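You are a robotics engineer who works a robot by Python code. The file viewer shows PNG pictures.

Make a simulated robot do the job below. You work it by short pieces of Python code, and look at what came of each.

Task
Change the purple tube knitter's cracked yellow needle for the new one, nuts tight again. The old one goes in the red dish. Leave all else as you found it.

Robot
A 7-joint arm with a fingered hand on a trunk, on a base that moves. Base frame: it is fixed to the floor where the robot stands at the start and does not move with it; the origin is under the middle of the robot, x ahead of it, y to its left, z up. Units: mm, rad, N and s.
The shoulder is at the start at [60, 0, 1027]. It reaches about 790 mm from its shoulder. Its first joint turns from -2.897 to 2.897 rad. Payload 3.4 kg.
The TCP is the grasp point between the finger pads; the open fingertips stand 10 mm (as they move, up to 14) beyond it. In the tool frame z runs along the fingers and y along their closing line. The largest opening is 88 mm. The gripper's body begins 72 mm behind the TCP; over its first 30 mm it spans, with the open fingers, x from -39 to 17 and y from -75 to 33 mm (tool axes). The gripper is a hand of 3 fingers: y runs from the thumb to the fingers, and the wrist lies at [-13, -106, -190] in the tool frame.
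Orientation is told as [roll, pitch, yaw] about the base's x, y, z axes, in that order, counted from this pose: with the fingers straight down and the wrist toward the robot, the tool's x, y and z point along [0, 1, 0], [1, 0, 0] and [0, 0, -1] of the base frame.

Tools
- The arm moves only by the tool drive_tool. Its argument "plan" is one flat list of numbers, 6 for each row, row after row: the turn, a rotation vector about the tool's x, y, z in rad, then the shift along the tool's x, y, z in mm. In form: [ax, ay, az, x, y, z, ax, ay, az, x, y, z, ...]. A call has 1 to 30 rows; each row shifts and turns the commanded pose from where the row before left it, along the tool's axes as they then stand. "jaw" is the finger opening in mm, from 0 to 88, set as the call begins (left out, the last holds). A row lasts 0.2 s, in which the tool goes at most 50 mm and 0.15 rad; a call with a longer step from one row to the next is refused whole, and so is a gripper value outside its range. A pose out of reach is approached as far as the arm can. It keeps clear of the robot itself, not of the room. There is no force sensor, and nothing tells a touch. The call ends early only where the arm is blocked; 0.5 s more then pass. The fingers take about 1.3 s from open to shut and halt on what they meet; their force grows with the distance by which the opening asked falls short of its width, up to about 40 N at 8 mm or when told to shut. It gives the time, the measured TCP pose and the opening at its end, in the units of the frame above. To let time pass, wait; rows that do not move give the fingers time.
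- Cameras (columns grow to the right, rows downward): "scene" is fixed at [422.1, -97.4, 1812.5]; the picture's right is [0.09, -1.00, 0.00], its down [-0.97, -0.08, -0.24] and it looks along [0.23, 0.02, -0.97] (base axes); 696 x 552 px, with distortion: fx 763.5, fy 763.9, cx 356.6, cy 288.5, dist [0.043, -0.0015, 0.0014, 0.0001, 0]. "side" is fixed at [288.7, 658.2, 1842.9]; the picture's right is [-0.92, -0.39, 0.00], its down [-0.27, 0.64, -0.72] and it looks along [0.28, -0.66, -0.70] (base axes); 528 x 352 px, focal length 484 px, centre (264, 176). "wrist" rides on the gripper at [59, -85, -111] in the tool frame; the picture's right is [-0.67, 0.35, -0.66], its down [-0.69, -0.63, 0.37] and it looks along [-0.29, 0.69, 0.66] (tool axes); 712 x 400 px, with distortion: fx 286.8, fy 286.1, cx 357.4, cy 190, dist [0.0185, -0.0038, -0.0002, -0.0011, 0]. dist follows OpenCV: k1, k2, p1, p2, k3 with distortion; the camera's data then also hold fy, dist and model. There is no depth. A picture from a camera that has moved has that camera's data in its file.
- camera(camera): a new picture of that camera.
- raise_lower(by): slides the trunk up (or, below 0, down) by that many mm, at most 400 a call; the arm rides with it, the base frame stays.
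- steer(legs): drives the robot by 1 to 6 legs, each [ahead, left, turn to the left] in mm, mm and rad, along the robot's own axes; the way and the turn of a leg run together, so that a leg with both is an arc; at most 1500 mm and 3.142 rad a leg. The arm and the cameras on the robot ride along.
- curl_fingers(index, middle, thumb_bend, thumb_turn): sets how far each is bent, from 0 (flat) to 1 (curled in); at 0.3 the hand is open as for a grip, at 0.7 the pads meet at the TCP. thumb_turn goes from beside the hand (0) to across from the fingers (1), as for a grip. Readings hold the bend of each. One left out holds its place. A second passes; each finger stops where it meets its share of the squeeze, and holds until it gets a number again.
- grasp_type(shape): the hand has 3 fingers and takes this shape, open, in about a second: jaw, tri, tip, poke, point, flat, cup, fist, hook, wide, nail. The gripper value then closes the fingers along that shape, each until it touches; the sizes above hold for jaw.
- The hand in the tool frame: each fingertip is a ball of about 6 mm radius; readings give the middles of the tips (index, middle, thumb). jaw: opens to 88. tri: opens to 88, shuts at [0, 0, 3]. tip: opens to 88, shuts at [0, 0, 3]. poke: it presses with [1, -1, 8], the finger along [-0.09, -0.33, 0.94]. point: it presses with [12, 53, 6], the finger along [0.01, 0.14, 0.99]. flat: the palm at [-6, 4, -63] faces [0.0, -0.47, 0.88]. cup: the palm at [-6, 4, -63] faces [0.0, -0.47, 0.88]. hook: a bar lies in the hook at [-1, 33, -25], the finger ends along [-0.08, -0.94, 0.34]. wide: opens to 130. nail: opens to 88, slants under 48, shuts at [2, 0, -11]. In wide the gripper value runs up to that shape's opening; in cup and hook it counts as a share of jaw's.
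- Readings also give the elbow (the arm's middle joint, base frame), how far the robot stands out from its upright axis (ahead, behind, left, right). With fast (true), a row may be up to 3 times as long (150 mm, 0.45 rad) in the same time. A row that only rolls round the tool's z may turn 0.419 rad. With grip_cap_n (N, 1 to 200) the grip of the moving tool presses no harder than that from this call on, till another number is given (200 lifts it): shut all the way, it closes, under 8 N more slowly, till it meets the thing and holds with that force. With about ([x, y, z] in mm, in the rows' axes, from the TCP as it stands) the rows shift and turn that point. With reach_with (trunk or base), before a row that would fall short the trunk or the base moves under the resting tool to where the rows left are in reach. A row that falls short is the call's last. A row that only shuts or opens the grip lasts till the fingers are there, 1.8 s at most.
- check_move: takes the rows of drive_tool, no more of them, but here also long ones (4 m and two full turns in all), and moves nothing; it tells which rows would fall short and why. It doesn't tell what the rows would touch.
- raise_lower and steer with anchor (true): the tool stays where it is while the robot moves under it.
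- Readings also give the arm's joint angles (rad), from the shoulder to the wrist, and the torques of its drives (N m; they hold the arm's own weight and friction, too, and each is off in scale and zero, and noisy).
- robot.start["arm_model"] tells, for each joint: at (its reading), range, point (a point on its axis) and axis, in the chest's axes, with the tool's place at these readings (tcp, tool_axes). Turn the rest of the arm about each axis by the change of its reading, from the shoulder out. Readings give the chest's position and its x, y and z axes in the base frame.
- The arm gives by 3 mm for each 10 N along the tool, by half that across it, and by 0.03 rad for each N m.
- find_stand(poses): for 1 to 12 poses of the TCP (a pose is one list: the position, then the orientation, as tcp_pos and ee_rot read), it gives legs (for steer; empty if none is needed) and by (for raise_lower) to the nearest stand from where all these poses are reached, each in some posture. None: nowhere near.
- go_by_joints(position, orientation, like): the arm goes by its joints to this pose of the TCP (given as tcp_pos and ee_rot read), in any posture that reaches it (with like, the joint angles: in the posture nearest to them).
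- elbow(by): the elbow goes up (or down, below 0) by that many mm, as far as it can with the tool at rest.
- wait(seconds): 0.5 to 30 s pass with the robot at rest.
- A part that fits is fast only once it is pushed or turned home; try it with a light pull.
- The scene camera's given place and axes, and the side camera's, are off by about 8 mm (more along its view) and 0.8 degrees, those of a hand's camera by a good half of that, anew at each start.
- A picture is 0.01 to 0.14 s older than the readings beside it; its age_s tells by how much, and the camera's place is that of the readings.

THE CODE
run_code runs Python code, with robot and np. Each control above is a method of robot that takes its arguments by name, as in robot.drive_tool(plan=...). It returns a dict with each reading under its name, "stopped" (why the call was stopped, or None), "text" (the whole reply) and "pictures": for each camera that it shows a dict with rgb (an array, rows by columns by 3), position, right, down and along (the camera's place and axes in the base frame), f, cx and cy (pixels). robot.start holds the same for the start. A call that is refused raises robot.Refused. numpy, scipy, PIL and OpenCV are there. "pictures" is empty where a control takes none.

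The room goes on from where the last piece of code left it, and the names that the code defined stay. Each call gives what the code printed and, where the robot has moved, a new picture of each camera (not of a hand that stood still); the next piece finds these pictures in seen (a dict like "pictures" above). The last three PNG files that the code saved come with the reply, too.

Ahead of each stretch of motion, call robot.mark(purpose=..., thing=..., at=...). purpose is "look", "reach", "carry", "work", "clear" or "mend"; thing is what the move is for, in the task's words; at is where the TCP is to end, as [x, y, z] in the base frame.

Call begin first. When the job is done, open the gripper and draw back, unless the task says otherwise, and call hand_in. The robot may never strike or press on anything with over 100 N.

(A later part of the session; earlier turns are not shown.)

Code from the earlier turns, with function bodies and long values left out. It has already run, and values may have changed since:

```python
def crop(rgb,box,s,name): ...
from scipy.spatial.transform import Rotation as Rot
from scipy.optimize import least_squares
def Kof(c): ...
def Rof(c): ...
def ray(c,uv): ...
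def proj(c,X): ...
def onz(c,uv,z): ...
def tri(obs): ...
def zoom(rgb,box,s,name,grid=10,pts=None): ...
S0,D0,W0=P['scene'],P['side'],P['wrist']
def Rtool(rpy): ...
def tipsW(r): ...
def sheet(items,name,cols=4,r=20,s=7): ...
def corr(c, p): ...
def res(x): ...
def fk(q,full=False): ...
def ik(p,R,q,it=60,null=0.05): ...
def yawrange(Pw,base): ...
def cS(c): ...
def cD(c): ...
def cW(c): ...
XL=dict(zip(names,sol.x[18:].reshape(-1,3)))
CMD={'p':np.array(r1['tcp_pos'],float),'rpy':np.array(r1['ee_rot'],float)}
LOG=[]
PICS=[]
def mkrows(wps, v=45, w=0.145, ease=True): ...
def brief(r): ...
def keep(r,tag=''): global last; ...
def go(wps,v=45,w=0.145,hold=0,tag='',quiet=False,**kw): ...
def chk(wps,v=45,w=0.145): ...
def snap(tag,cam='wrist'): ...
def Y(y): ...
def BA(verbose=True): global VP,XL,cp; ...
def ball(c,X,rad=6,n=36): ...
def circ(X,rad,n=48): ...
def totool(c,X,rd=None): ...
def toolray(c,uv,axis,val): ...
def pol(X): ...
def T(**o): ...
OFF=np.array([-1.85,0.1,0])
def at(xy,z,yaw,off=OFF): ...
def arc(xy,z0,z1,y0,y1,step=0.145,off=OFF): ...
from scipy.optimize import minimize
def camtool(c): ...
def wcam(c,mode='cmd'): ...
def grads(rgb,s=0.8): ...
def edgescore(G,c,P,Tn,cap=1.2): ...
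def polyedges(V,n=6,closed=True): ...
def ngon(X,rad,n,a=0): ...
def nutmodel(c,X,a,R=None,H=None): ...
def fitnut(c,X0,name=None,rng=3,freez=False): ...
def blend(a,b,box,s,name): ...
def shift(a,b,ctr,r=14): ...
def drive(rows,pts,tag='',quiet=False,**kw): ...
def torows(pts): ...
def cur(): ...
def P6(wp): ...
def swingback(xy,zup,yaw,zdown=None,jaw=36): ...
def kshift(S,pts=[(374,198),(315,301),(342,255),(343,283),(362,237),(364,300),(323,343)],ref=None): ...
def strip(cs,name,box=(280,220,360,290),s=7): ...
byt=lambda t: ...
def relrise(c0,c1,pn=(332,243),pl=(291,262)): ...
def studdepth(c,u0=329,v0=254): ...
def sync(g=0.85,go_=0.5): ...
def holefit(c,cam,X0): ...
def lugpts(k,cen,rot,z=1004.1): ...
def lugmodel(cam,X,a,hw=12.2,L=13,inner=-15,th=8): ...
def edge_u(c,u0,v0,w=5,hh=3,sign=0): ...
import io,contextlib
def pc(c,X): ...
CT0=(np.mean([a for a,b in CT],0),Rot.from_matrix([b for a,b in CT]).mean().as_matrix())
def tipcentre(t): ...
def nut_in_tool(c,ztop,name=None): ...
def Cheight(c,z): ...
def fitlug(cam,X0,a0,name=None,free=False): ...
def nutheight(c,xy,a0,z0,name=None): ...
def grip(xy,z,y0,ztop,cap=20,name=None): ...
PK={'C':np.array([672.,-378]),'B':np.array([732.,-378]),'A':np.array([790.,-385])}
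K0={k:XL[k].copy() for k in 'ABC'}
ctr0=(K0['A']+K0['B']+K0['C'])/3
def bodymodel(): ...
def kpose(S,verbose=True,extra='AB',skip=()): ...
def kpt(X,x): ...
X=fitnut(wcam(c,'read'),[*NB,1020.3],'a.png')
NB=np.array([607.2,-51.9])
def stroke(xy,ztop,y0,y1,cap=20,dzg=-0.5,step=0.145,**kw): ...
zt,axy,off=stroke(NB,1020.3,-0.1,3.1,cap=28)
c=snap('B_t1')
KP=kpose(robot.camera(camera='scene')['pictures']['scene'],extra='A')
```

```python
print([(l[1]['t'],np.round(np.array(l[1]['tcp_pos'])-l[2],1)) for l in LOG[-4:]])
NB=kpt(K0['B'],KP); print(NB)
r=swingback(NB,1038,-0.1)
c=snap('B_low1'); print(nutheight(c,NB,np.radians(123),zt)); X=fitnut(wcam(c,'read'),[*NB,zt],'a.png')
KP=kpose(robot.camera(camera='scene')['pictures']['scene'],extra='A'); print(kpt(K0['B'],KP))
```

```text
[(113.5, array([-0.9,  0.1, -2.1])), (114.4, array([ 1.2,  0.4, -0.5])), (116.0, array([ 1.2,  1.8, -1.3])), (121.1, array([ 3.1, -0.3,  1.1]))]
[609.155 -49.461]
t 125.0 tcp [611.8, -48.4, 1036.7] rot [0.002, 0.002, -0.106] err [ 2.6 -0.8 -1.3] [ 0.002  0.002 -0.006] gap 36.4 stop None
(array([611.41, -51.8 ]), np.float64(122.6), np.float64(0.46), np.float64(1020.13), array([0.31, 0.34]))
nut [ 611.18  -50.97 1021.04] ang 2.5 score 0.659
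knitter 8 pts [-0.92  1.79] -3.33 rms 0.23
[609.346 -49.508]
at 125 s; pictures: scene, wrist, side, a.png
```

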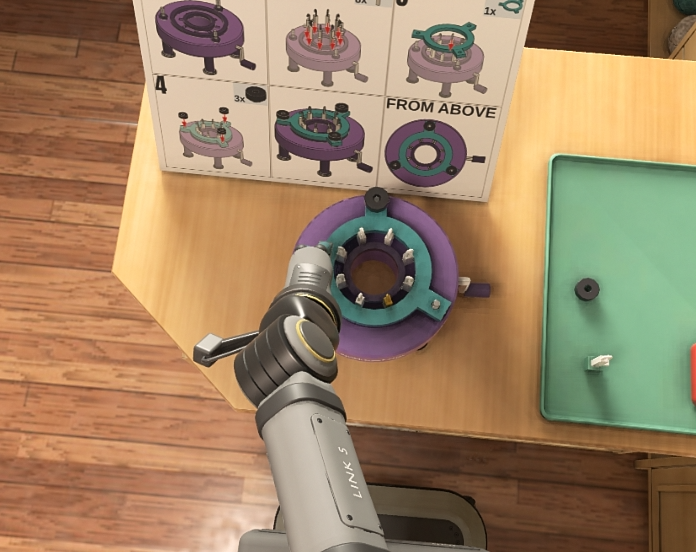

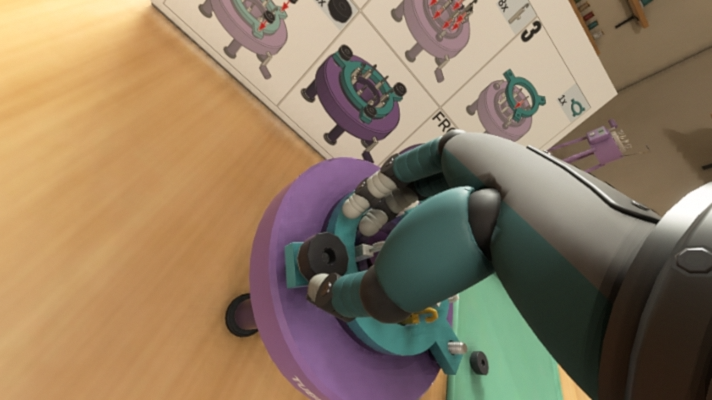

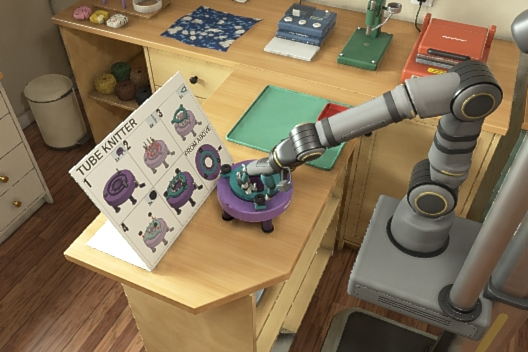

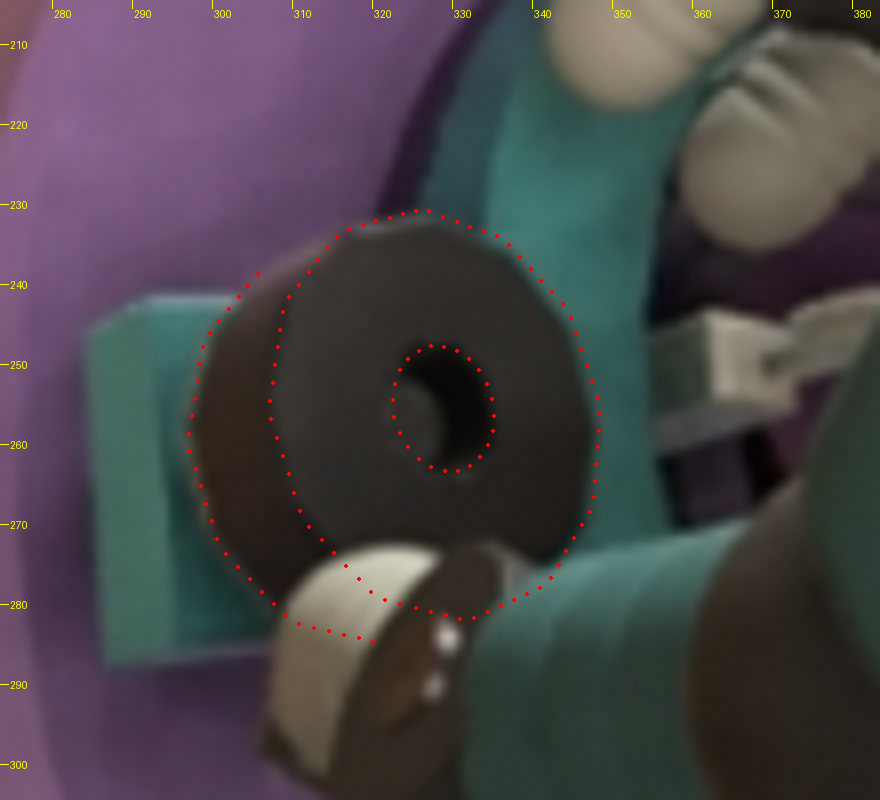

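```python
OFF[:]=[-1.0,0,0]
def grip(xy,z,y0,ztop,cap=20,name=None):
    sync(.7); go([at(xy,z,y0)],v=10,quiet=True); e0=np.array(last['tcp_pos'])-CMD['p']
    r=go([],hold=1,jaw=0,grip_cap_n=cap,quiet=True)
    c=snap('grip'); o=nut_in_tool(c,ztop+.8,name); tc,rad=tipcentre(r['fingertips'])
    off=np.array([o[0]*.8+tc[0]*.2,(o[1]+tc[1]+.6)/2,0])
    axy=(np.array(r['tcp_pos'])+Rtool(r['ee_rot'])@off)[:2]
    print('t',r['t'],'err before',e0.round(1),'after',(np.array(r['tcp_pos'])-CMD['p']).round(1),'pic',o.round(1),'tips',tc.round(1),round(rad,1),'axis',axy.round(1))
    return (axy+np.array(xy))/2,off
def locate(key,xy,zt,tag):
    global KP
    c=snap(tag)
    with contextlib.redirect_stdout(io.StringIO()): X=fitnut(wcam(c,'read'),[*xy,zt+1.0],rng=4)
    KP=kpose(robot.camera(camera='scene')['pictures']['scene'],extra=EXTRA); k=kpt(K0[key],KP)
    print('wrist',X[:2].round(1),'scene',k.round(1))
    return X[:2]*.7+k*.3 if np.linalg.norm(X[:2]-k)<3.5 else X[:2]
EXTRA='A'
NB=np.array([610.2,-50.2])
zt,axy,off=stroke(NB,zt,-0.1,3.0)
r=swingback(NB,1039,-2.6)
NB=locate('B',NB,zt,'B_low2'); print(nutheight(PICS[-1],NB,np.radians(122.7),zt,'a.png'))
```

```text
t 127.3 err before [0.8 2.3 1.1] after [0.9 2.6 0.8] pic [-2.5  0.9 -0.5] tips [-1.7  0.7] 16.5 axis [612.1 -49. ]
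t 132.2 tcp [611.5, -52.0, 1021.0] rot [-0.004, -0.008, 2.999] err [-0.4  0.1 -0.3] [-0.004 -0.008 -0.001] gap 19.1 stop None
[[6.7, 16.4, 3.3], [-9.7, 16.2, 3.6], [0.6, -15.4, 2.8]] [-0.318, 0.641, -0.101, 1.253, 0.29, 1.866, -2.789]
t 137.6 tcp [611.9, -49.2, 1038.7] rot [0.004, -0.005, -2.602] err [ 1.2  1.9 -0.3] [ 0.004 -0.005 -0.002] gap 37.0 stop None
knitter 10 pts [-1.    1.66] -3.43 rms 0.3
wrist [610.3 -48.6] scene [609.4 -49.6]
(array([609.34, -49.5 ]), np.float64(123.0), np.float64(0.64), np.float64(1021.68), array([0.06, 0.85]))
at 138 s; pictures: scene, wrist, side, a.png
```

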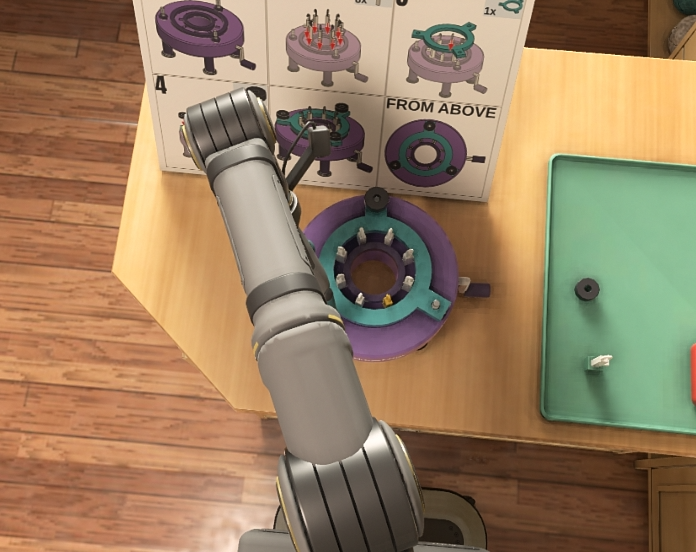

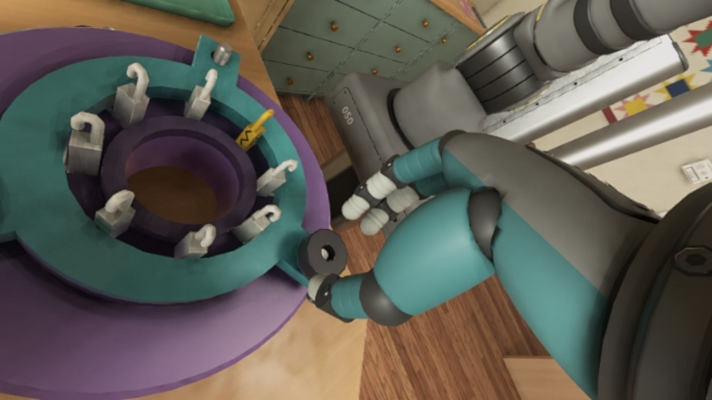

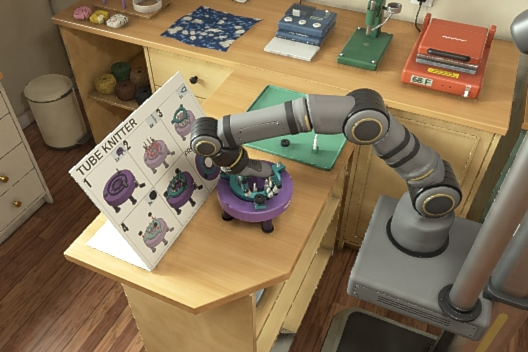

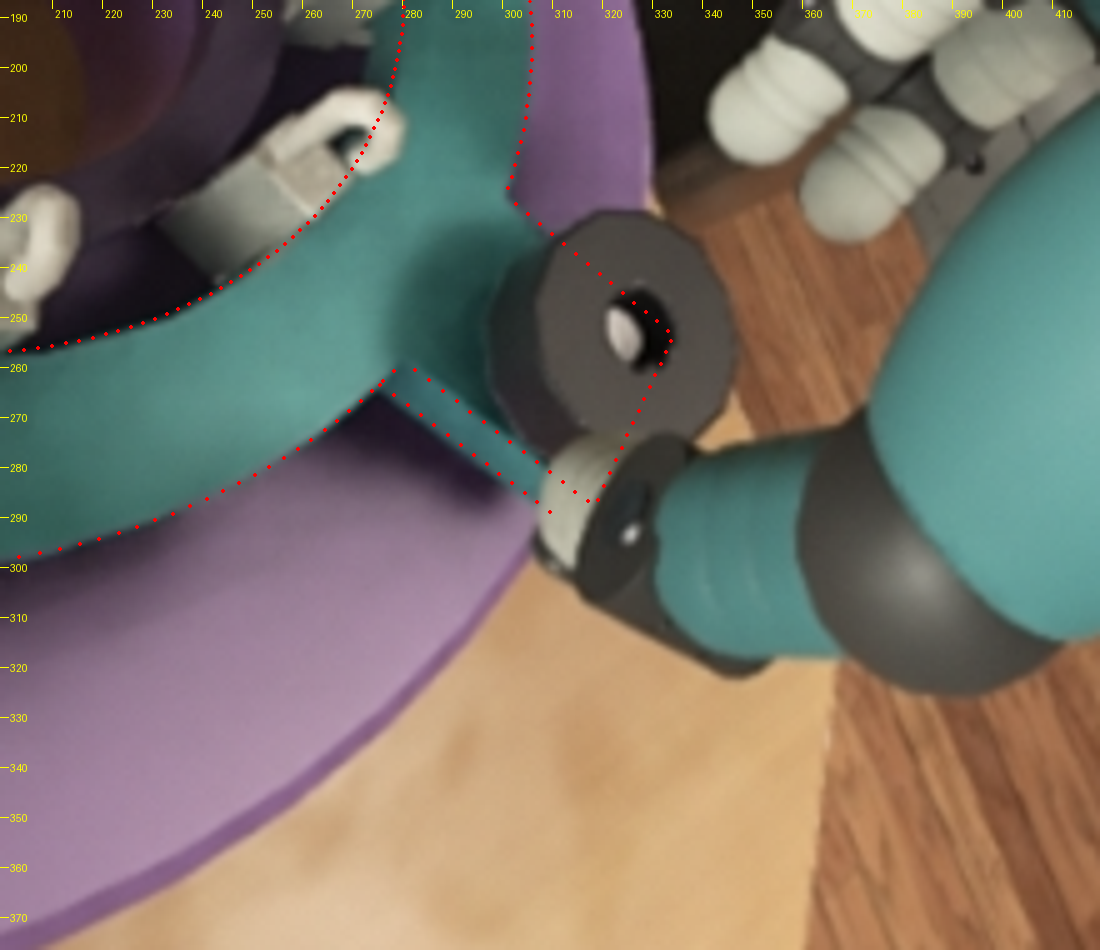

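```python
print(studdepth(PICS[-1]),studdepth(byt('C_low3')))
zt,axy,off=stroke(NB,zt,-2.6,2.95,dzg=0.8,step=0.186,fast=True)
r=swingback(NB,1040,-2.6)
NB=locate('B',NB,zt,'B_low3'); print(zt,nutheight(PICS[-1],NB,np.radians(122.7),zt,'a.png'),studdepth(PICS[-1]))
```

```text
7.05 7.25
t 140.2 err before [ 1.5 -0.3 -1.1] after [ 1.6 -1.   0.4] pic [-3.3  1.1  0.4] tips [-2.5  0.4] 16.4 axis [609.6 -48.6]
t 146.7 tcp [610.2, -52.2, 1022.9] rot [0.0, -0.002, 2.948] err [-0.  -0.2 -0.9] [ 0.    -0.002 -0.002] gap 19.2 stop None
[[4.9, 14.5, 2.6], [-9.8, 15.1, 2.1], [0.8, -14.4, 2.2]] [-0.452, 0.641, -0.323, 1.278, 0.401, 1.874, -2.826]
t 152.0 tcp [609.9, -49.4, 1038.5] rot [0.004, 0.002, -2.603] err [-0.6  0.3 -1.5] [ 0.004  0.002 -0.003] gap 36.1 stop None
knitter 10 pts [-1.09  1.69] -3.33 rms 0.28
wrist [609.8 -48.5] scene [609.2 -49.6]
1023.0346798096764 (array([608.47, -49.15]), np.float64(122.9), np.float64(0.64), np.float64(1022.89), array([0.04, 0.56])) 8.35
at 152 s; pictures: scene, wrist, side, a.png
```

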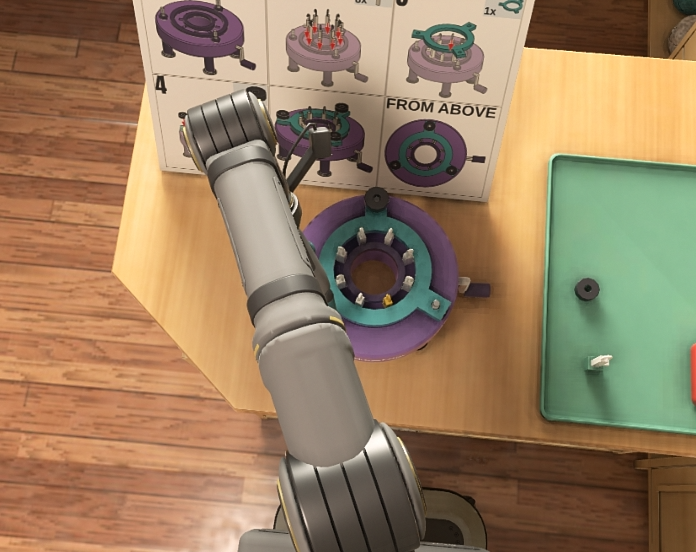

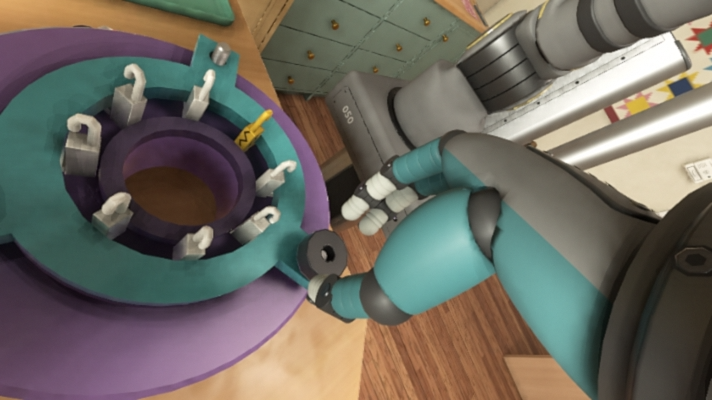

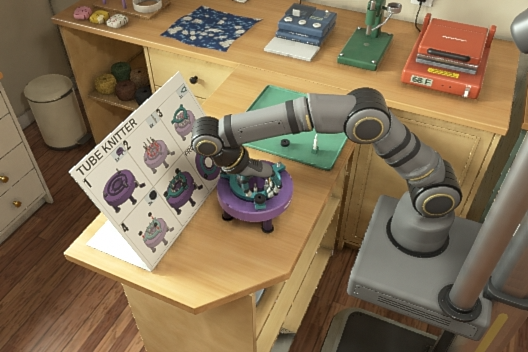

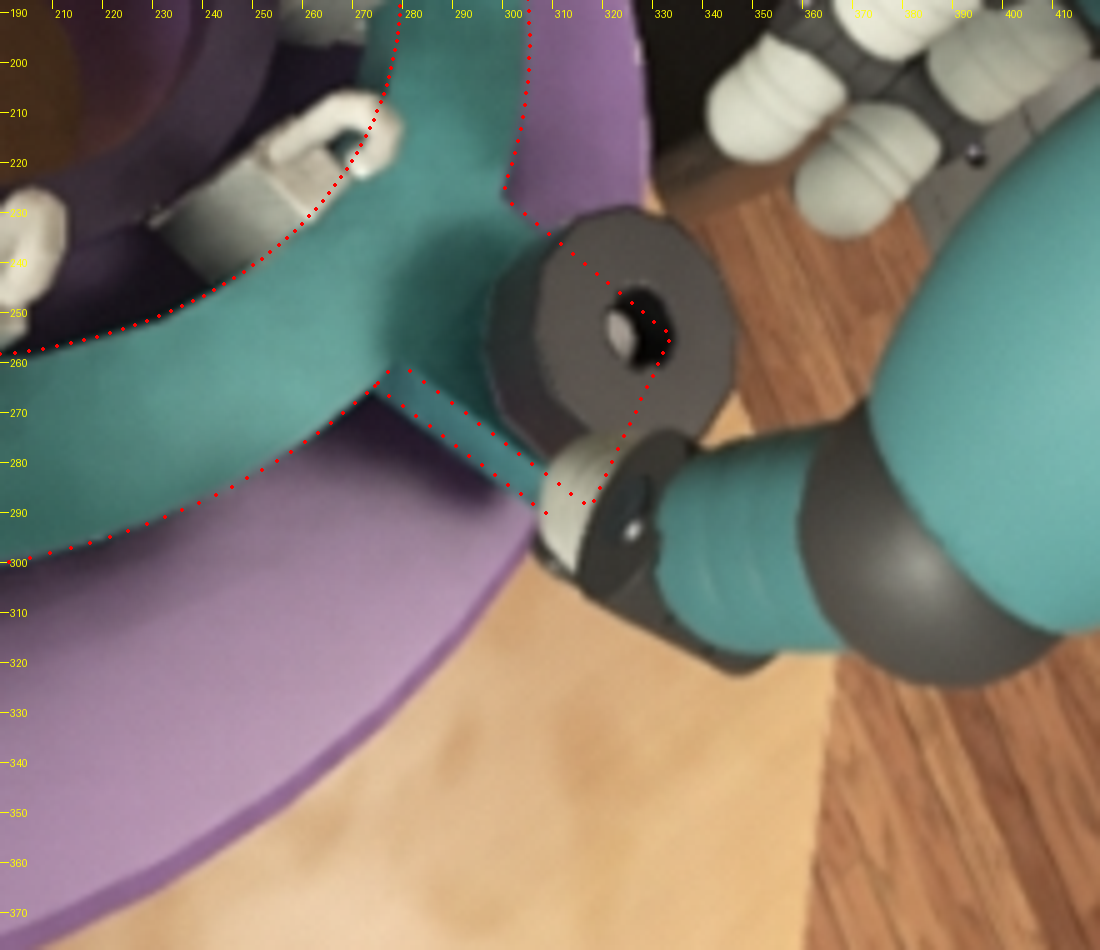

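```python
zt,axy,off=stroke(NB,zt,-2.6,2.95,dzg=0.,step=0.186,fast=True)
r=swingback(NB,1041,-2.6)
NB=locate('B',NB,zt,'B_low4'); print(zt,nutheight(PICS[-1],NB,np.radians(122.7),zt),studdepth(PICS[-1]))
zt,axy,off=stroke(NB,zt,-2.6,2.6,dzg=-0.8,step=0.186,fast=True)
cA=snap('B_end'); SA=robot.camera(camera='scene')['pictures']['scene']
r=go([(CMD['p']+[0,0,3.5],CMD['rpy'])],v=1.8)
c=snap('B_pull')
kshift(robot.camera(camera='scene')['pictures']['scene'],[(376,200),(409,256),(408,283),(437,304),(480,290)],ref=SA)
print(shift(cA['rgb'],c['rgb'],(345,244),12),r['fingertips'])
strip([cA,c],'a.png',box=(260,180,400,320),s=4)
```

```text
t 155.2 err before [ 0.2 -0.8 -0.9] after [ 0.1 -1.1 -1.1] pic [-2.3 -1.8 -1.9] tips [-3.  -1.3] 16.4 axis [610.  -48.1]
t 161.7 tcp [607.1, -52.9, 1023.3] rot [-0.007, -0.001, 2.946] err [-1.  -2.3 -1. ] [-0.007 -0.001 -0.004] gap 17.3 stop None
[[4.6, 12.7, 3.1], [-9.4, 13.8, 3.1], [1.5, -17.0, 2.3]] [-0.485, 0.63, -0.367, 1.299, 0.421, 1.871, -2.84]
t 167.2 tcp [608.9, -49.5, 1039.5] rot [-0.003, -0.003, -2.6] err [-1.2  0.2 -1.5] [-0.003 -0.003  0.   ] gap 36.6 stop None
knitter 10 pts [-1.11  1.76] -3.33 rms 0.27
wrist [609.2 -48.6] scene [609.2 -49.5]
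1024.3154792142084 (array([608.45, -49.  ]), np.float64(122.8), np.float64(0.62), np.float64(1024.32), array([0.03, 0.44])) 7.1
t 169.4 err before [ 1.2 -1.8 -1.1] after [ 1.5 -1.8 -1.2] pic [-1.9 -1.6 -2.8] tips [-3.2 -0.6] 17.4 axis [610.8 -49.2]
t 175.5 tcp [606.9, -50.5, 1023.5] rot [-0.005, -0.003, 2.599] err [-1.3 -0.  -1.2] [-0.005 -0.003 -0.001] gap 17.7 stop None
[[4.0, 14.4, 2.5], [-9.9, 14.1, 2.6], [0.4, -15.6, 1.6]] [-0.525, 0.588, -0.499, 1.398, 0.613, 1.791, -2.627]
t 176.2 tcp [608.7, -50.4, 1026.0] rot [-0.003, -0.003, 2.597] err [ 0.5  0.1 -2.2] [-0.003 -0.003 -0.003] gap 17.7 stop None
(376, 200) None; (409, 256) (array([0.04, 0.02], dtype=float32), 0.998); (408, 283) (array([ 0.01, -0.04], dtype=float32), 0.999); (437, 304) (array([-0.01, -0.03], dtype=float32), 0.999); (480, 290) (array([-0.  , -0.03], dtype=float32), 1.0); 
(array([1.01, 1.21], dtype=float32), 0.979) [[4.0, 14.4, 2.5], [-10.9, 15.0, 4.5], [0.5, -16.1, 2.1]]
at 176 s; pictures: scene, wrist, side, a.png
```

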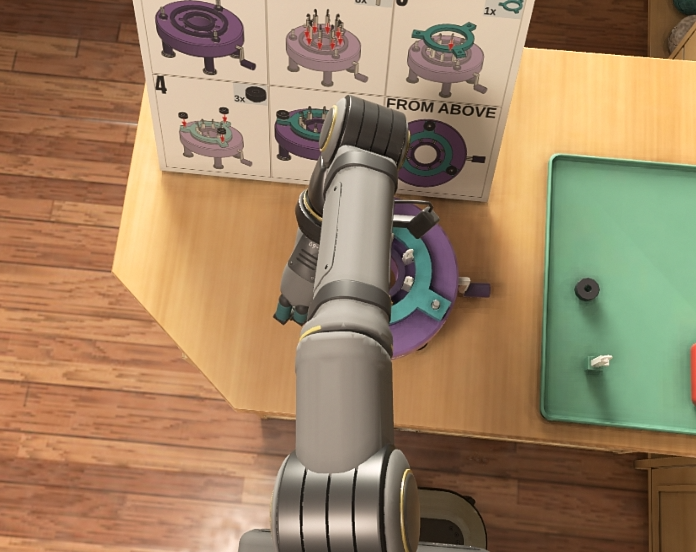

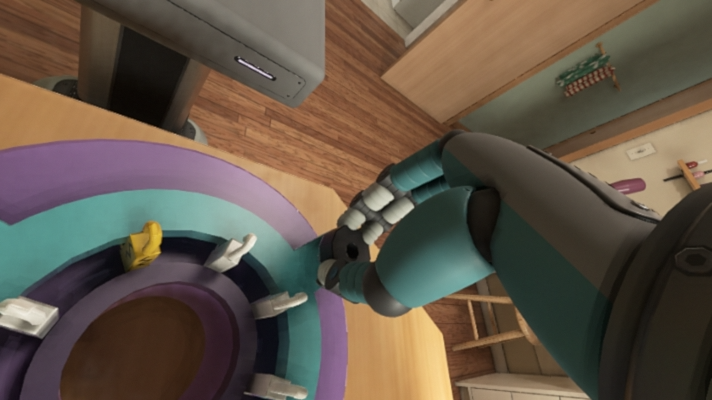

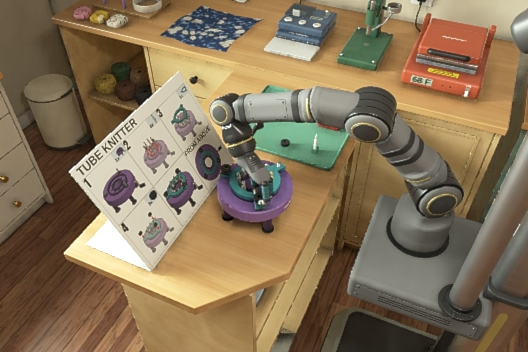

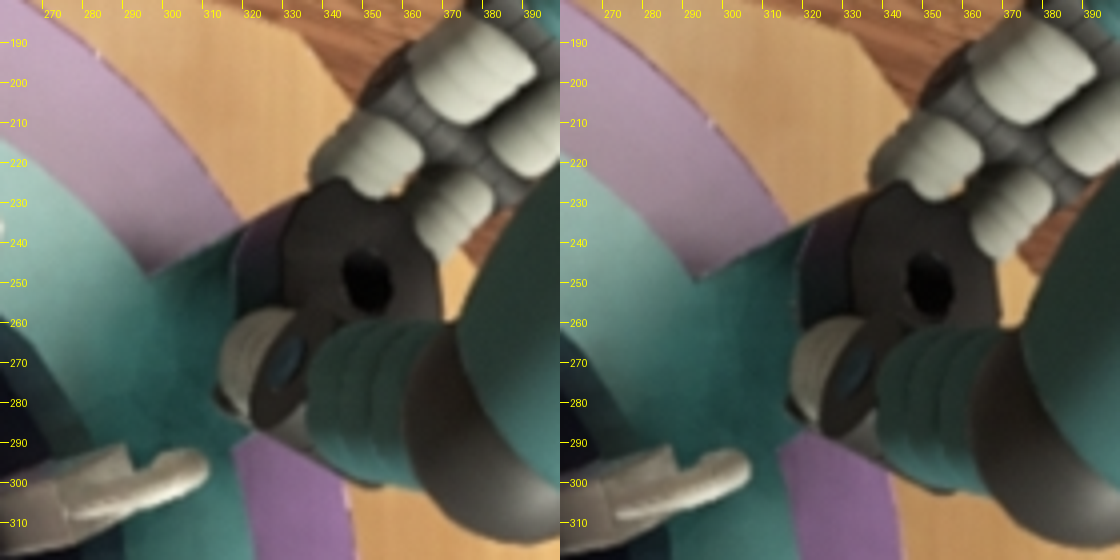

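```python
robot.mark(purpose='carry',thing='left nut',at=[732,-378,920])
r=go([(CMD['p']+[0,0,12],CMD['rpy'],6),(CMD['p']+[0,0,30],CMD['rpy'],18)])
c=snap('B_off'); print(r['fingertips'])
def nut6(c,name=None,z0=0.):
    # nut pose in the tool frame incl. tilt; depth tied to the fingertips
    cam=dict(c); cam['position']=CT0[0]; cam['right'],cam['down'],cam['along']=CT0[1]
    G=grads(c['rgb']); tc,rad=tipcentre(c['read']['fingertips'])
    F=np.diag([1,-1,-1.])
    def model(x):
        Rn=Rot.from_rotvec([x[3]/14,x[4]/14,0]).as_matrix()@F; X=np.array(x[:3])
        cl=dict(position=Rn.T@(cam['position']-X)); P,T_=nutmodel(cl,np.zeros(3),x[5]/10)
        P=P@Rn.T+X;T_=T_@Rn.T; uv=proj(cam,P); 
        return P,T_
    f=lambda x:-edgescore(G,cam,*model(x))+0.004*(x[1]-tc[1]-.5)**2+0.002*(x[3]**2+x[4]**2)
    st=sorted([(f([dx,tc[1]+.5,dz,0,0,a]),dx,tc[1]+.5,dz,0,0,a) for dx in np.arange(-7,4,1.) for dz in np.arange(-4,4,1.) for a in (0,1.7,3.5)])[:4]
    s=min([minimize(f,np.array(b[1:],float),method='Nelder-Mead',options=dict(initial_simplex=np.vstack([b[1:],np.array(b[1:])+np.eye(6)*.6]),xatol=.02,fatol=1e-4,maxfev=900)) for b in st],key=lambda s:s.fun)
    if name: zoom(c['rgb'],(295,195,400,295),9,name,pts=proj(cam,model(s.x)[0]))
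    print('in hand',s.x[:3].round(1),'tilt deg',np.degrees(s.x[3:5]/14).round(1),'score',round(-s.fun,2),'tips',tc.round(1)); return s.x
x=nut6(c,'a.png'); nut6(byt('C_tray'))
```

```text
t 177.2 tcp [607.5, -50.5, 1056.4] rot [-0.003, -0.001, 2.597] err [-0.7 -0.  -1.8] [-0.003 -0.001 -0.003] gap 16.7 stop None
[[3.7, 10.6, 2.0], [-9.1, 15.1, 4.0], [-0.9, -16.4, 1.9]]
in hand [-8.8 -0.6 -1.2] tilt deg [7.2 5.1] score 0.54 tips [-7.7 -1.4]
in hand [0.5 1.5 1.7] tilt deg [ 6.1 -1. ] score 0.67 tips [-0.7 -0.4]
at 177 s; pictures: scene, wrist, side, a.png
```

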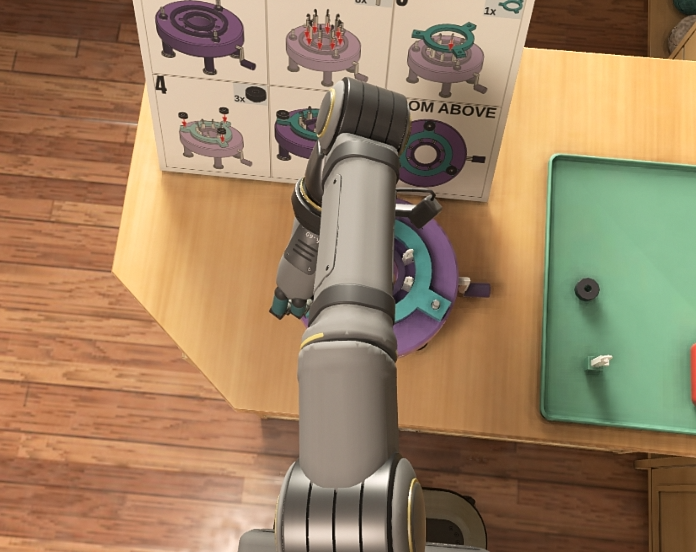

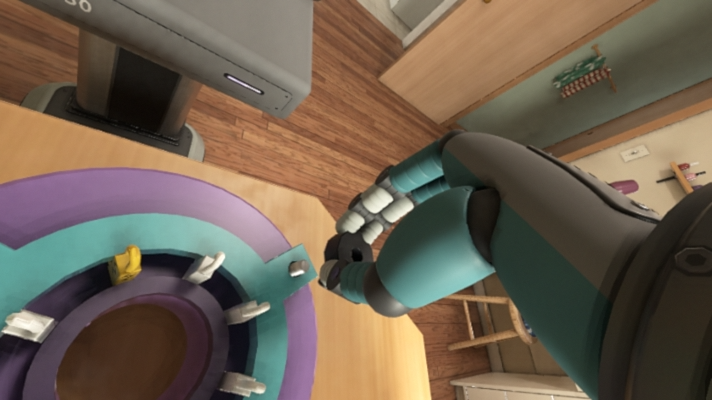

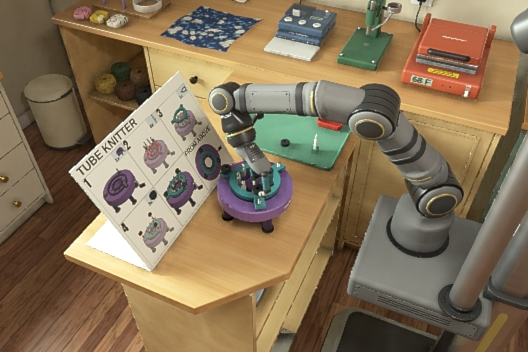

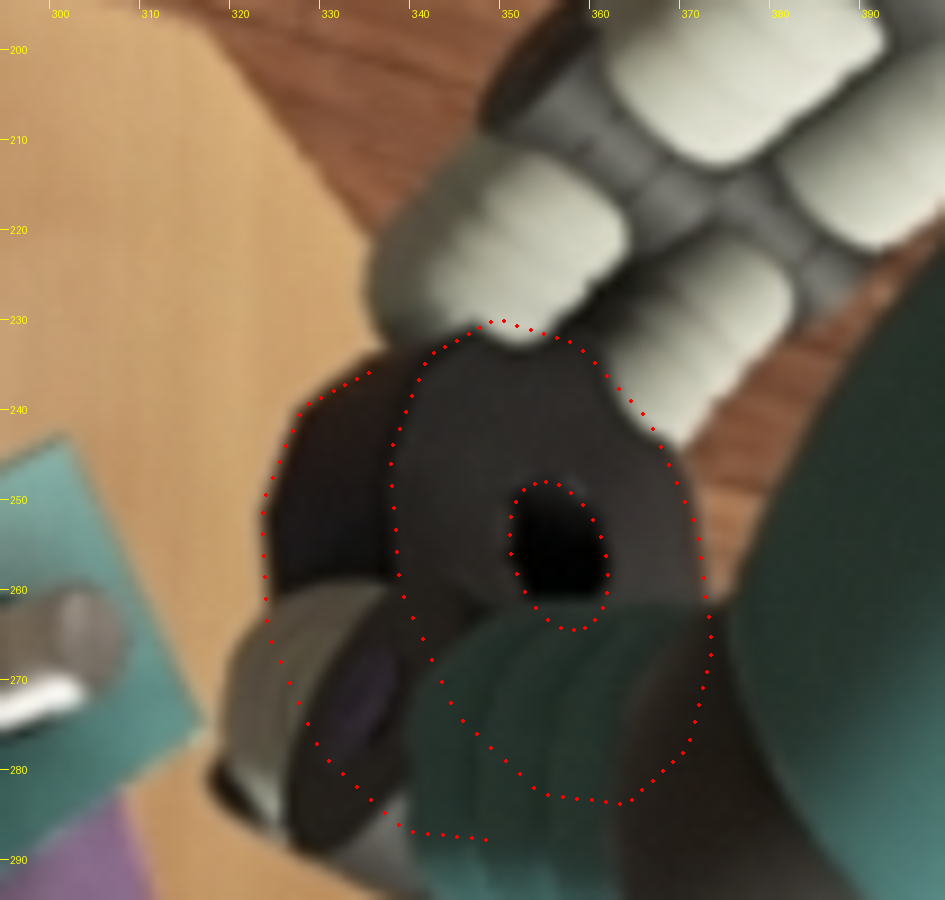

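```python
sync(.5); offB=np.array([-8.5,-0.6,0])
path=[([655,-170,1066],Y(1.5)),([712,-320,1040],Y(0.2)),at([735,-380],960,-0.6,offB),at([735,-380],930,-0.7,offB)]
print(chk(path))
r=go(path,w=0.18,v=40,fast=True)
c=snap('B_tray'); x=nut6(c,'a.png'); print(r['fingertips'])
```

```text
every row is in reach
fingertips at the last pose, as now bent (base frame): [[753.0, -378.0, 927.0], [747.0, -391.0, 925.0], [729.0, -365.0, 927.0]]
t 181.8 tcp [741.4, -373.0, 930.1] rot [0.002, 0.003, -0.702] err [0.5 0.9 0.1] [ 0.002  0.003 -0.002] gap 16.8 stop None
in hand [-8.9  0.1 -0.2] tilt deg [1.5 6.7] score 0.53 tips [-5.8 -0.4]
[[6.5, 10.9, 3.0], [-8.4, 16.1, 2.7], [-0.5, -16.3, 1.2]]
at 182 s; pictures: scene, wrist, side, a.png
```

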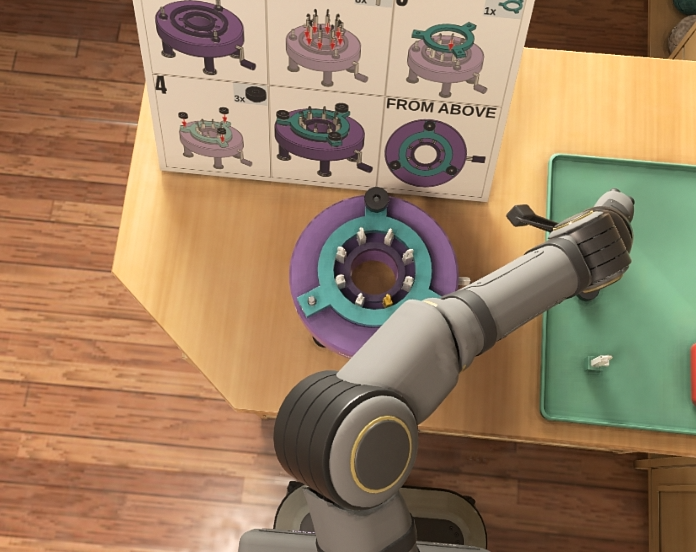

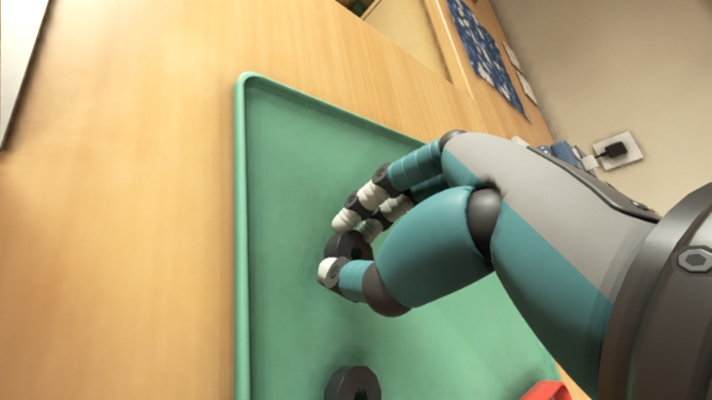

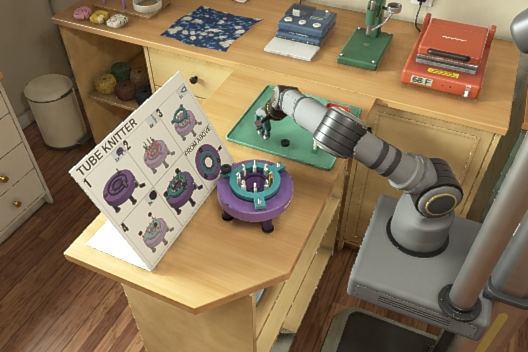

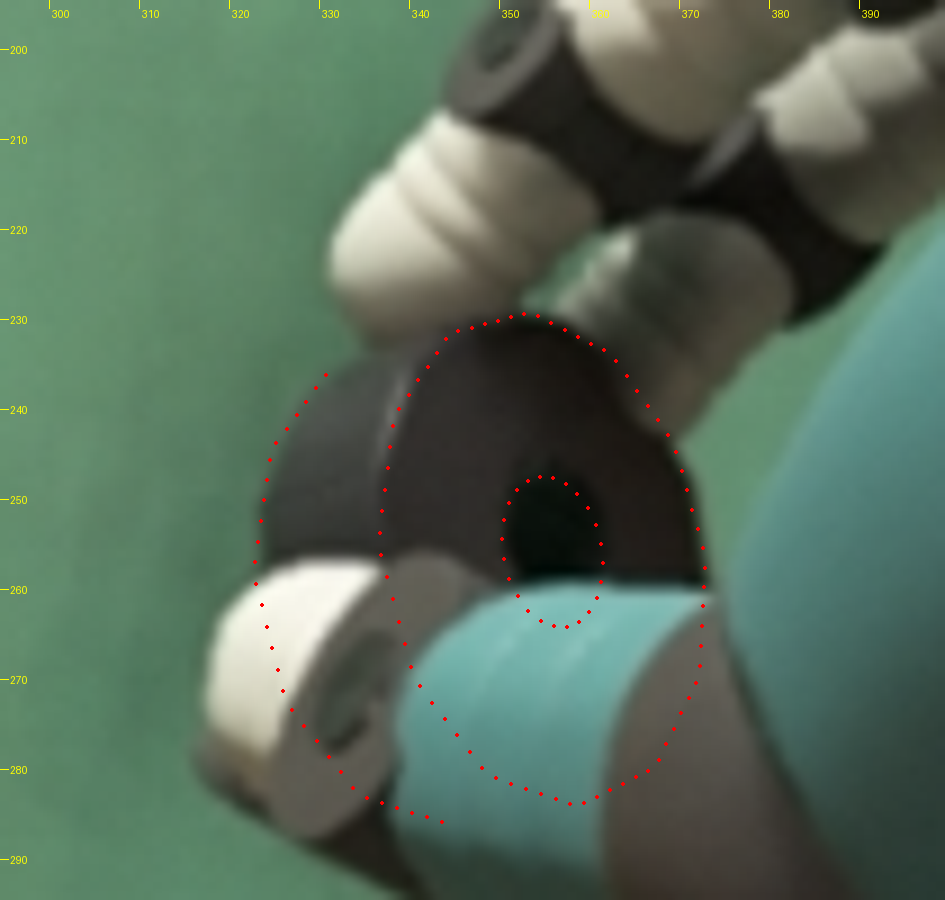

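```python
KP=kpose(seen['scene'],extra='A'); NA=kpt(K0['A'],KP); print(NA)
r=go([(at([735,-380],919.3,-0.7,offB)[0],Y(-0.7),4)])
robot.mark(purpose='clear',thing='left nut',at=[741,-373,950])
r=go([],hold=1,jaw=37)
c=snap('B_parked'); X=fitnut(wcam(c,'read'),[735,-380,920.8],'a.png',rng=4); PK['B']=X[:2].copy()
pre=[(CMD['p']+[0,0,28],Y(-0.7),25),([735,-335,1020],Y(-1.0)),([728,-220,1066],Y(-1.6)),at(NA,1062,-2.1),at(NA,1038,-2.15)]
print(chk(pre+[at(NA,1020,-2.15),at(NA,1020,2.3)],v=100,w=0.2))
```

```text
knitter 10 pts [-1.16  1.99] -3.27 rms 0.15
[ 728.861 -111.446]
t 182.8 tcp [743.0, -374.8, 918.9] rot [0.002, 0.004, -0.699] err [ 2.1 -0.9 -0.4] [0.002 0.004 0.001] gap 16.8 stop None
t 184.1 tcp [742.7, -374.9, 918.4] rot [0.002, 0.004, -0.699] err [ 1.8 -1.  -0.9] [0.002 0.004 0.001] gap 36.6 stop None
nut [ 736.16 -382.33  920.8 ] ang 2.3 score 0.537
Traceback (most recent call last):
  File "code55", line 8, in <module>
    print(chk(pre+[at(NA,1020,-2.15),at(NA,1020,2.3)],v=100,w=0.2))
          ~~~^^^^^^^^^^^^^^^^^^^^^^^^^^^^^^^^^^^^^^^^^^^^^^^^^^^^^
  File "code11", line 34, in chk
    rows,pts=mkrows(wps,v,w); return robot.check_move(plan=[float(x) for x in np.ravel(rows)])['text']
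                                     ~~~~~~~~~~~~~~~~^^^^^^^^^^^^^^^^^^^^^^^^^^^^^^^^^^^^^^^^^
Refused: plan must be a list of 6 to 180 entries
at 184 s; pictures: scene, wrist, side, a.png
```

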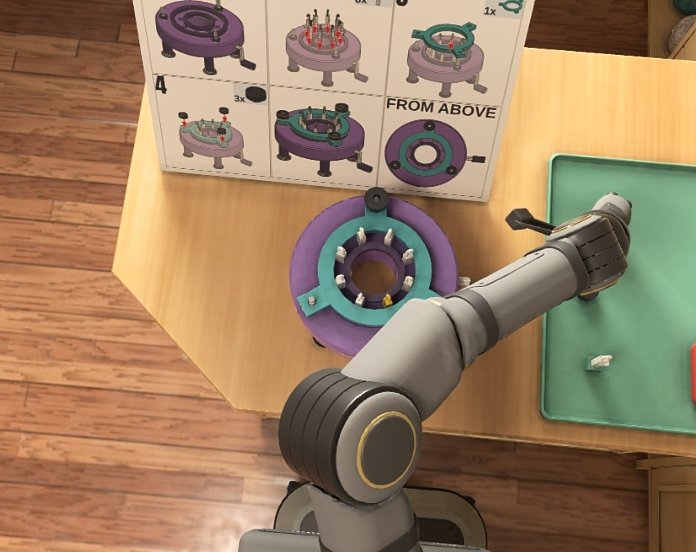

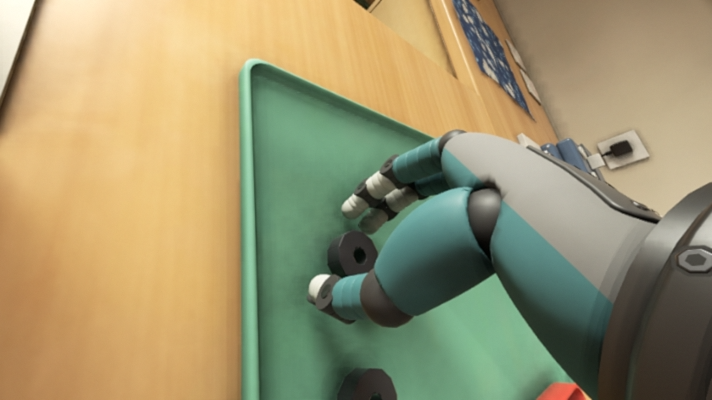

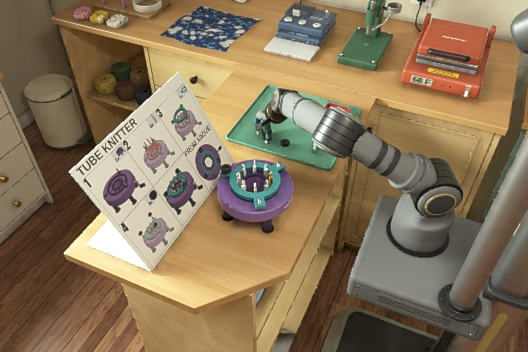

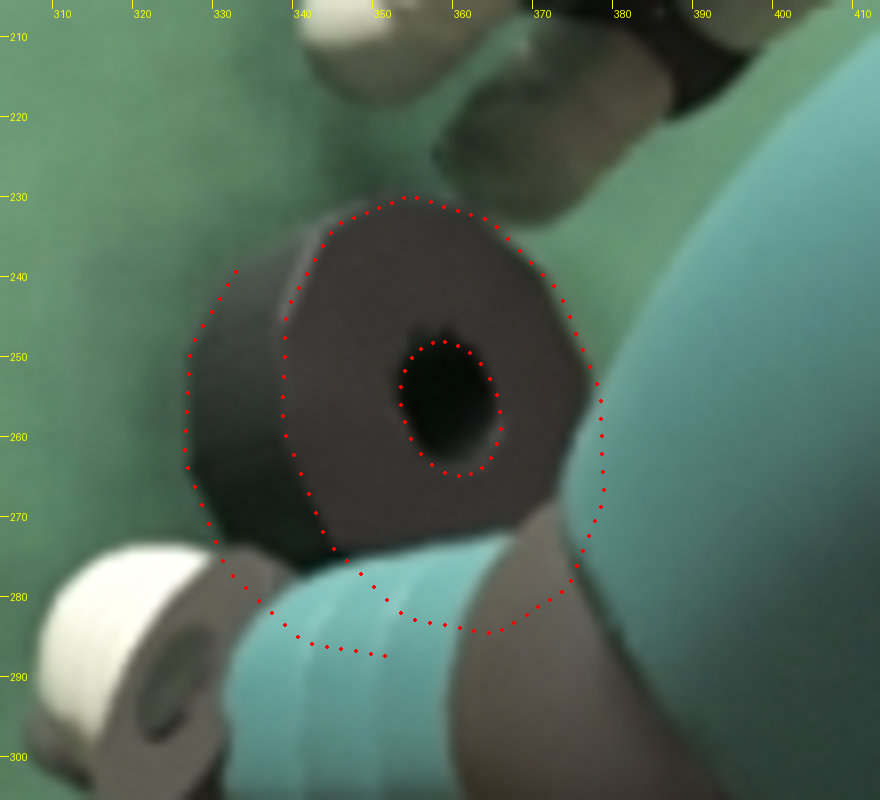

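```python
sync(.6)
pre=[(CMD['p']+[0,0,28],Y(-0.7),25),([735,-335,1020],Y(-1.0)),([728,-220,1066],Y(-1.6)),at(NA,1062,-2.1),at(NA,1038,-2.15)]
t=chk(pre+[at(NA,1020,-2.15),at(NA,1020,2.3)],v=200,w=0.4); print(t)
if t.startswith('every row'):
    robot.mark(purpose='reach',thing='far nut',at=[729,-111,1020])
    r=go(pre); print(r['joint angles'])
    EXTRA=''
    NA=locate('A',NA,1020.3,'A_low0'); print(nutheight(PICS[-1],NA,np.radians(2.8),1020.3,'a.png'))
```

```text
would fall short: row 7 (row 7: joint 6 at its end (1 is at the shoulder); short by 7.0 mm and 0.035 rad; another posture of the arm reaches the last pose; with reach_with the robot looks for a place from which the rows are in reach)
fingertips at the last pose, as now bent (base frame): [[708.0, -97.0, 1016.0], [718.0, -87.0, 1016.0], [745.0, -131.0, 1017.0]]
at 184 s; pictures: scene, wrist, side
```

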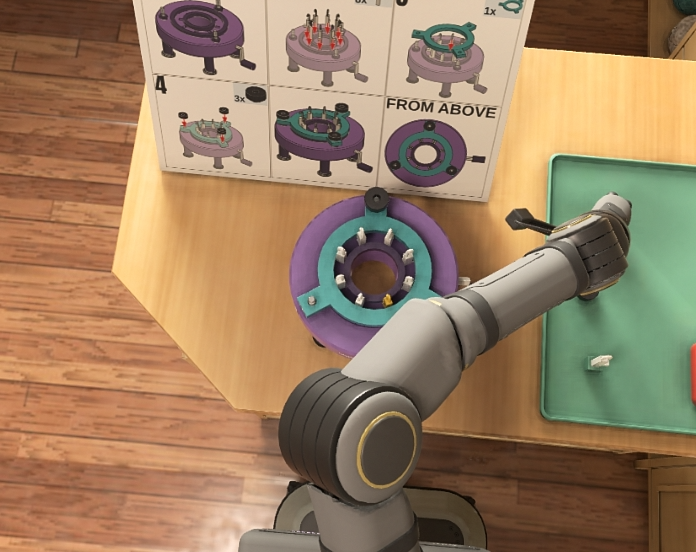

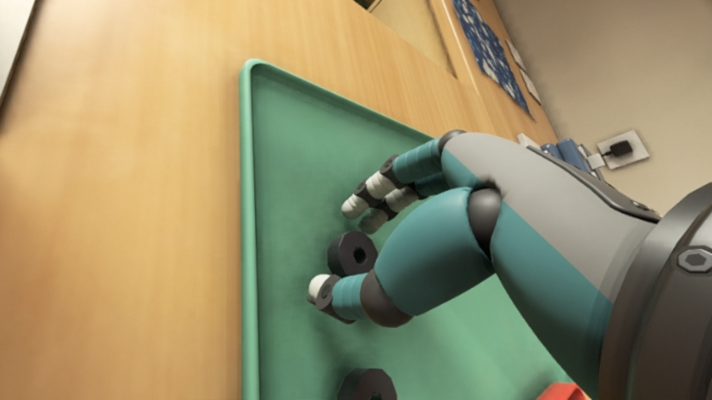

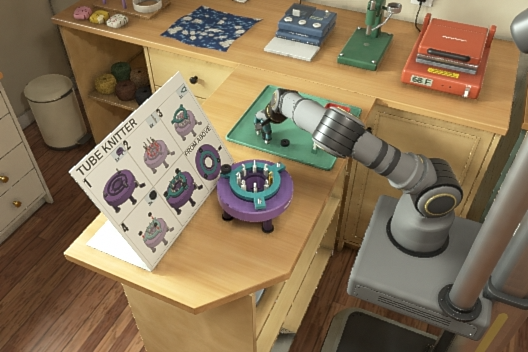

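```python
for y0,y1 in ((-2.0,2.2),(-1.9,2.3),(-1.9,2.1),(-2.05,2.35)):
    pre=[(CMD['p']+[0,0,28],Y(-0.7),25),([735,-335,1020],Y(-1.0)),([728,-220,1064],Y(-1.5)),at(NA,1056,y0+.2),at(NA,1040,y0)]
    print(y0,y1,chk(pre+[at(NA,1020,y0),at(NA,1020,y1),at(NA,1042,y1)],v=200,w=0.3).split('\n')[0])
```

```text
-2.0 2.2 every row is in reach
-1.9 2.3 would fall short: row 24 (row 24: joint 6 at its end (1 is at the shoulder); short by 11.0 mm and 0.0 rad; no clear posture reaches the last pose from here; it does with the base 100.0 mm ahead and 0.0 to the left; it does with the tool turned by [-0.017, -0.262, 0.0] rad about the base axes; with reach_with the robot looks for a place from which the rows are in reach)
-1.9 2.1 every row is in reach
-2.05 2.35 would fall short: row 26 (row 26: joint 6 at its end (1 is at the shoulder); short by 21.0 mm and 0.035 rad; no clear posture reaches the last pose from here; it does with the base 100.0 mm ahead and 0.0 to the left; it does with the tool turned by [-0.367, -0.367, 0.0] rad about the base axes; with reach_with the robot looks for a place from which the rows are in reach)
at 184 s; pictures: scene, wrist, side
```

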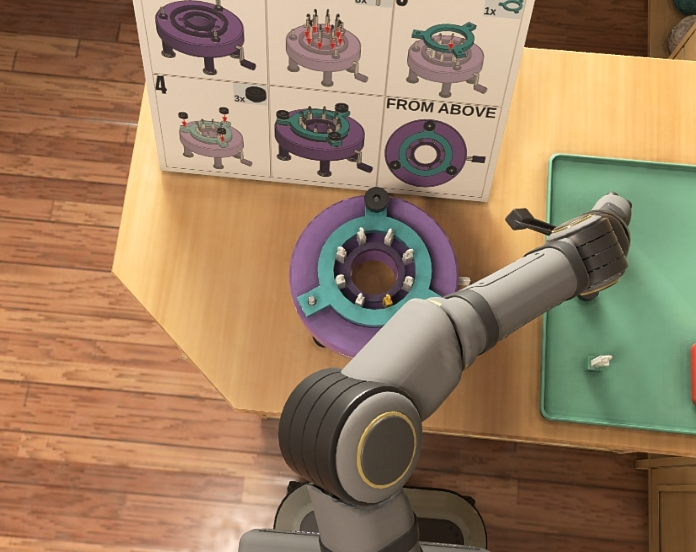

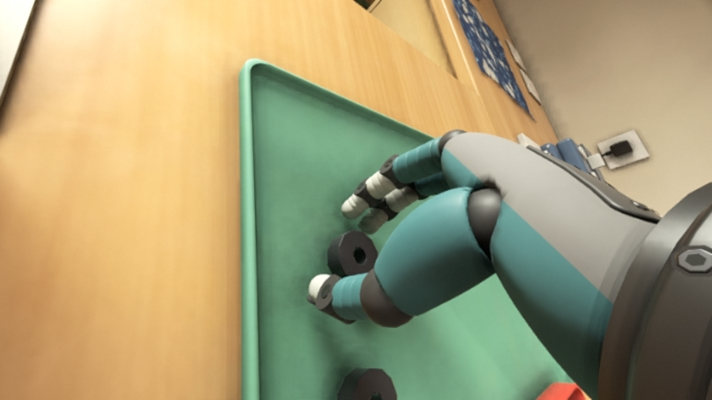

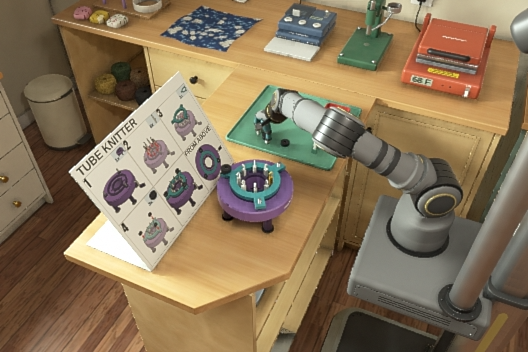

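```python
AY0,AY1=-1.85,1.95
pre=[(CMD['p']+[0,0,28],Y(-0.7),25),([735,-335,1020],Y(-1.0)),([728,-220,1064],Y(-1.4)),at(NA,1058,AY0+.15),at(NA,1038,AY0)]
robot.mark(purpose='reach',thing='far nut',at=[729,-111,1020])
r=go(pre); print(r['joint angles'])
EXTRA=''
NA=locate('A',NA,1020.3,'A_low0'); print(nutheight(PICS[-1],NA,np.radians(2.8),1020.3,'a.png'))
```

```text
t 187.4 tcp [729.1, -112.4, 1033.6] rot [0.003, -0.001, -1.849] err [-0.7 -0.7 -4.4] [ 0.003 -0.001  0.001] gap 37.1 stop None
[-0.834, 1.342, -1.679, 0.904, 0.791, 1.855, 1.58]
knitter 9 pts [-1.21  1.97] -3.26 rms 0.23
wrist [ 729.4 -110.8] scene [ 728.8 -111.5]
(array([ 728.53, -111.37]), np.float64(3.6), np.float64(0.58), np.float64(1019.86), array([ 0.08, -0.1 ]))
at 187 s; pictures: scene, wrist, side, a.png
```

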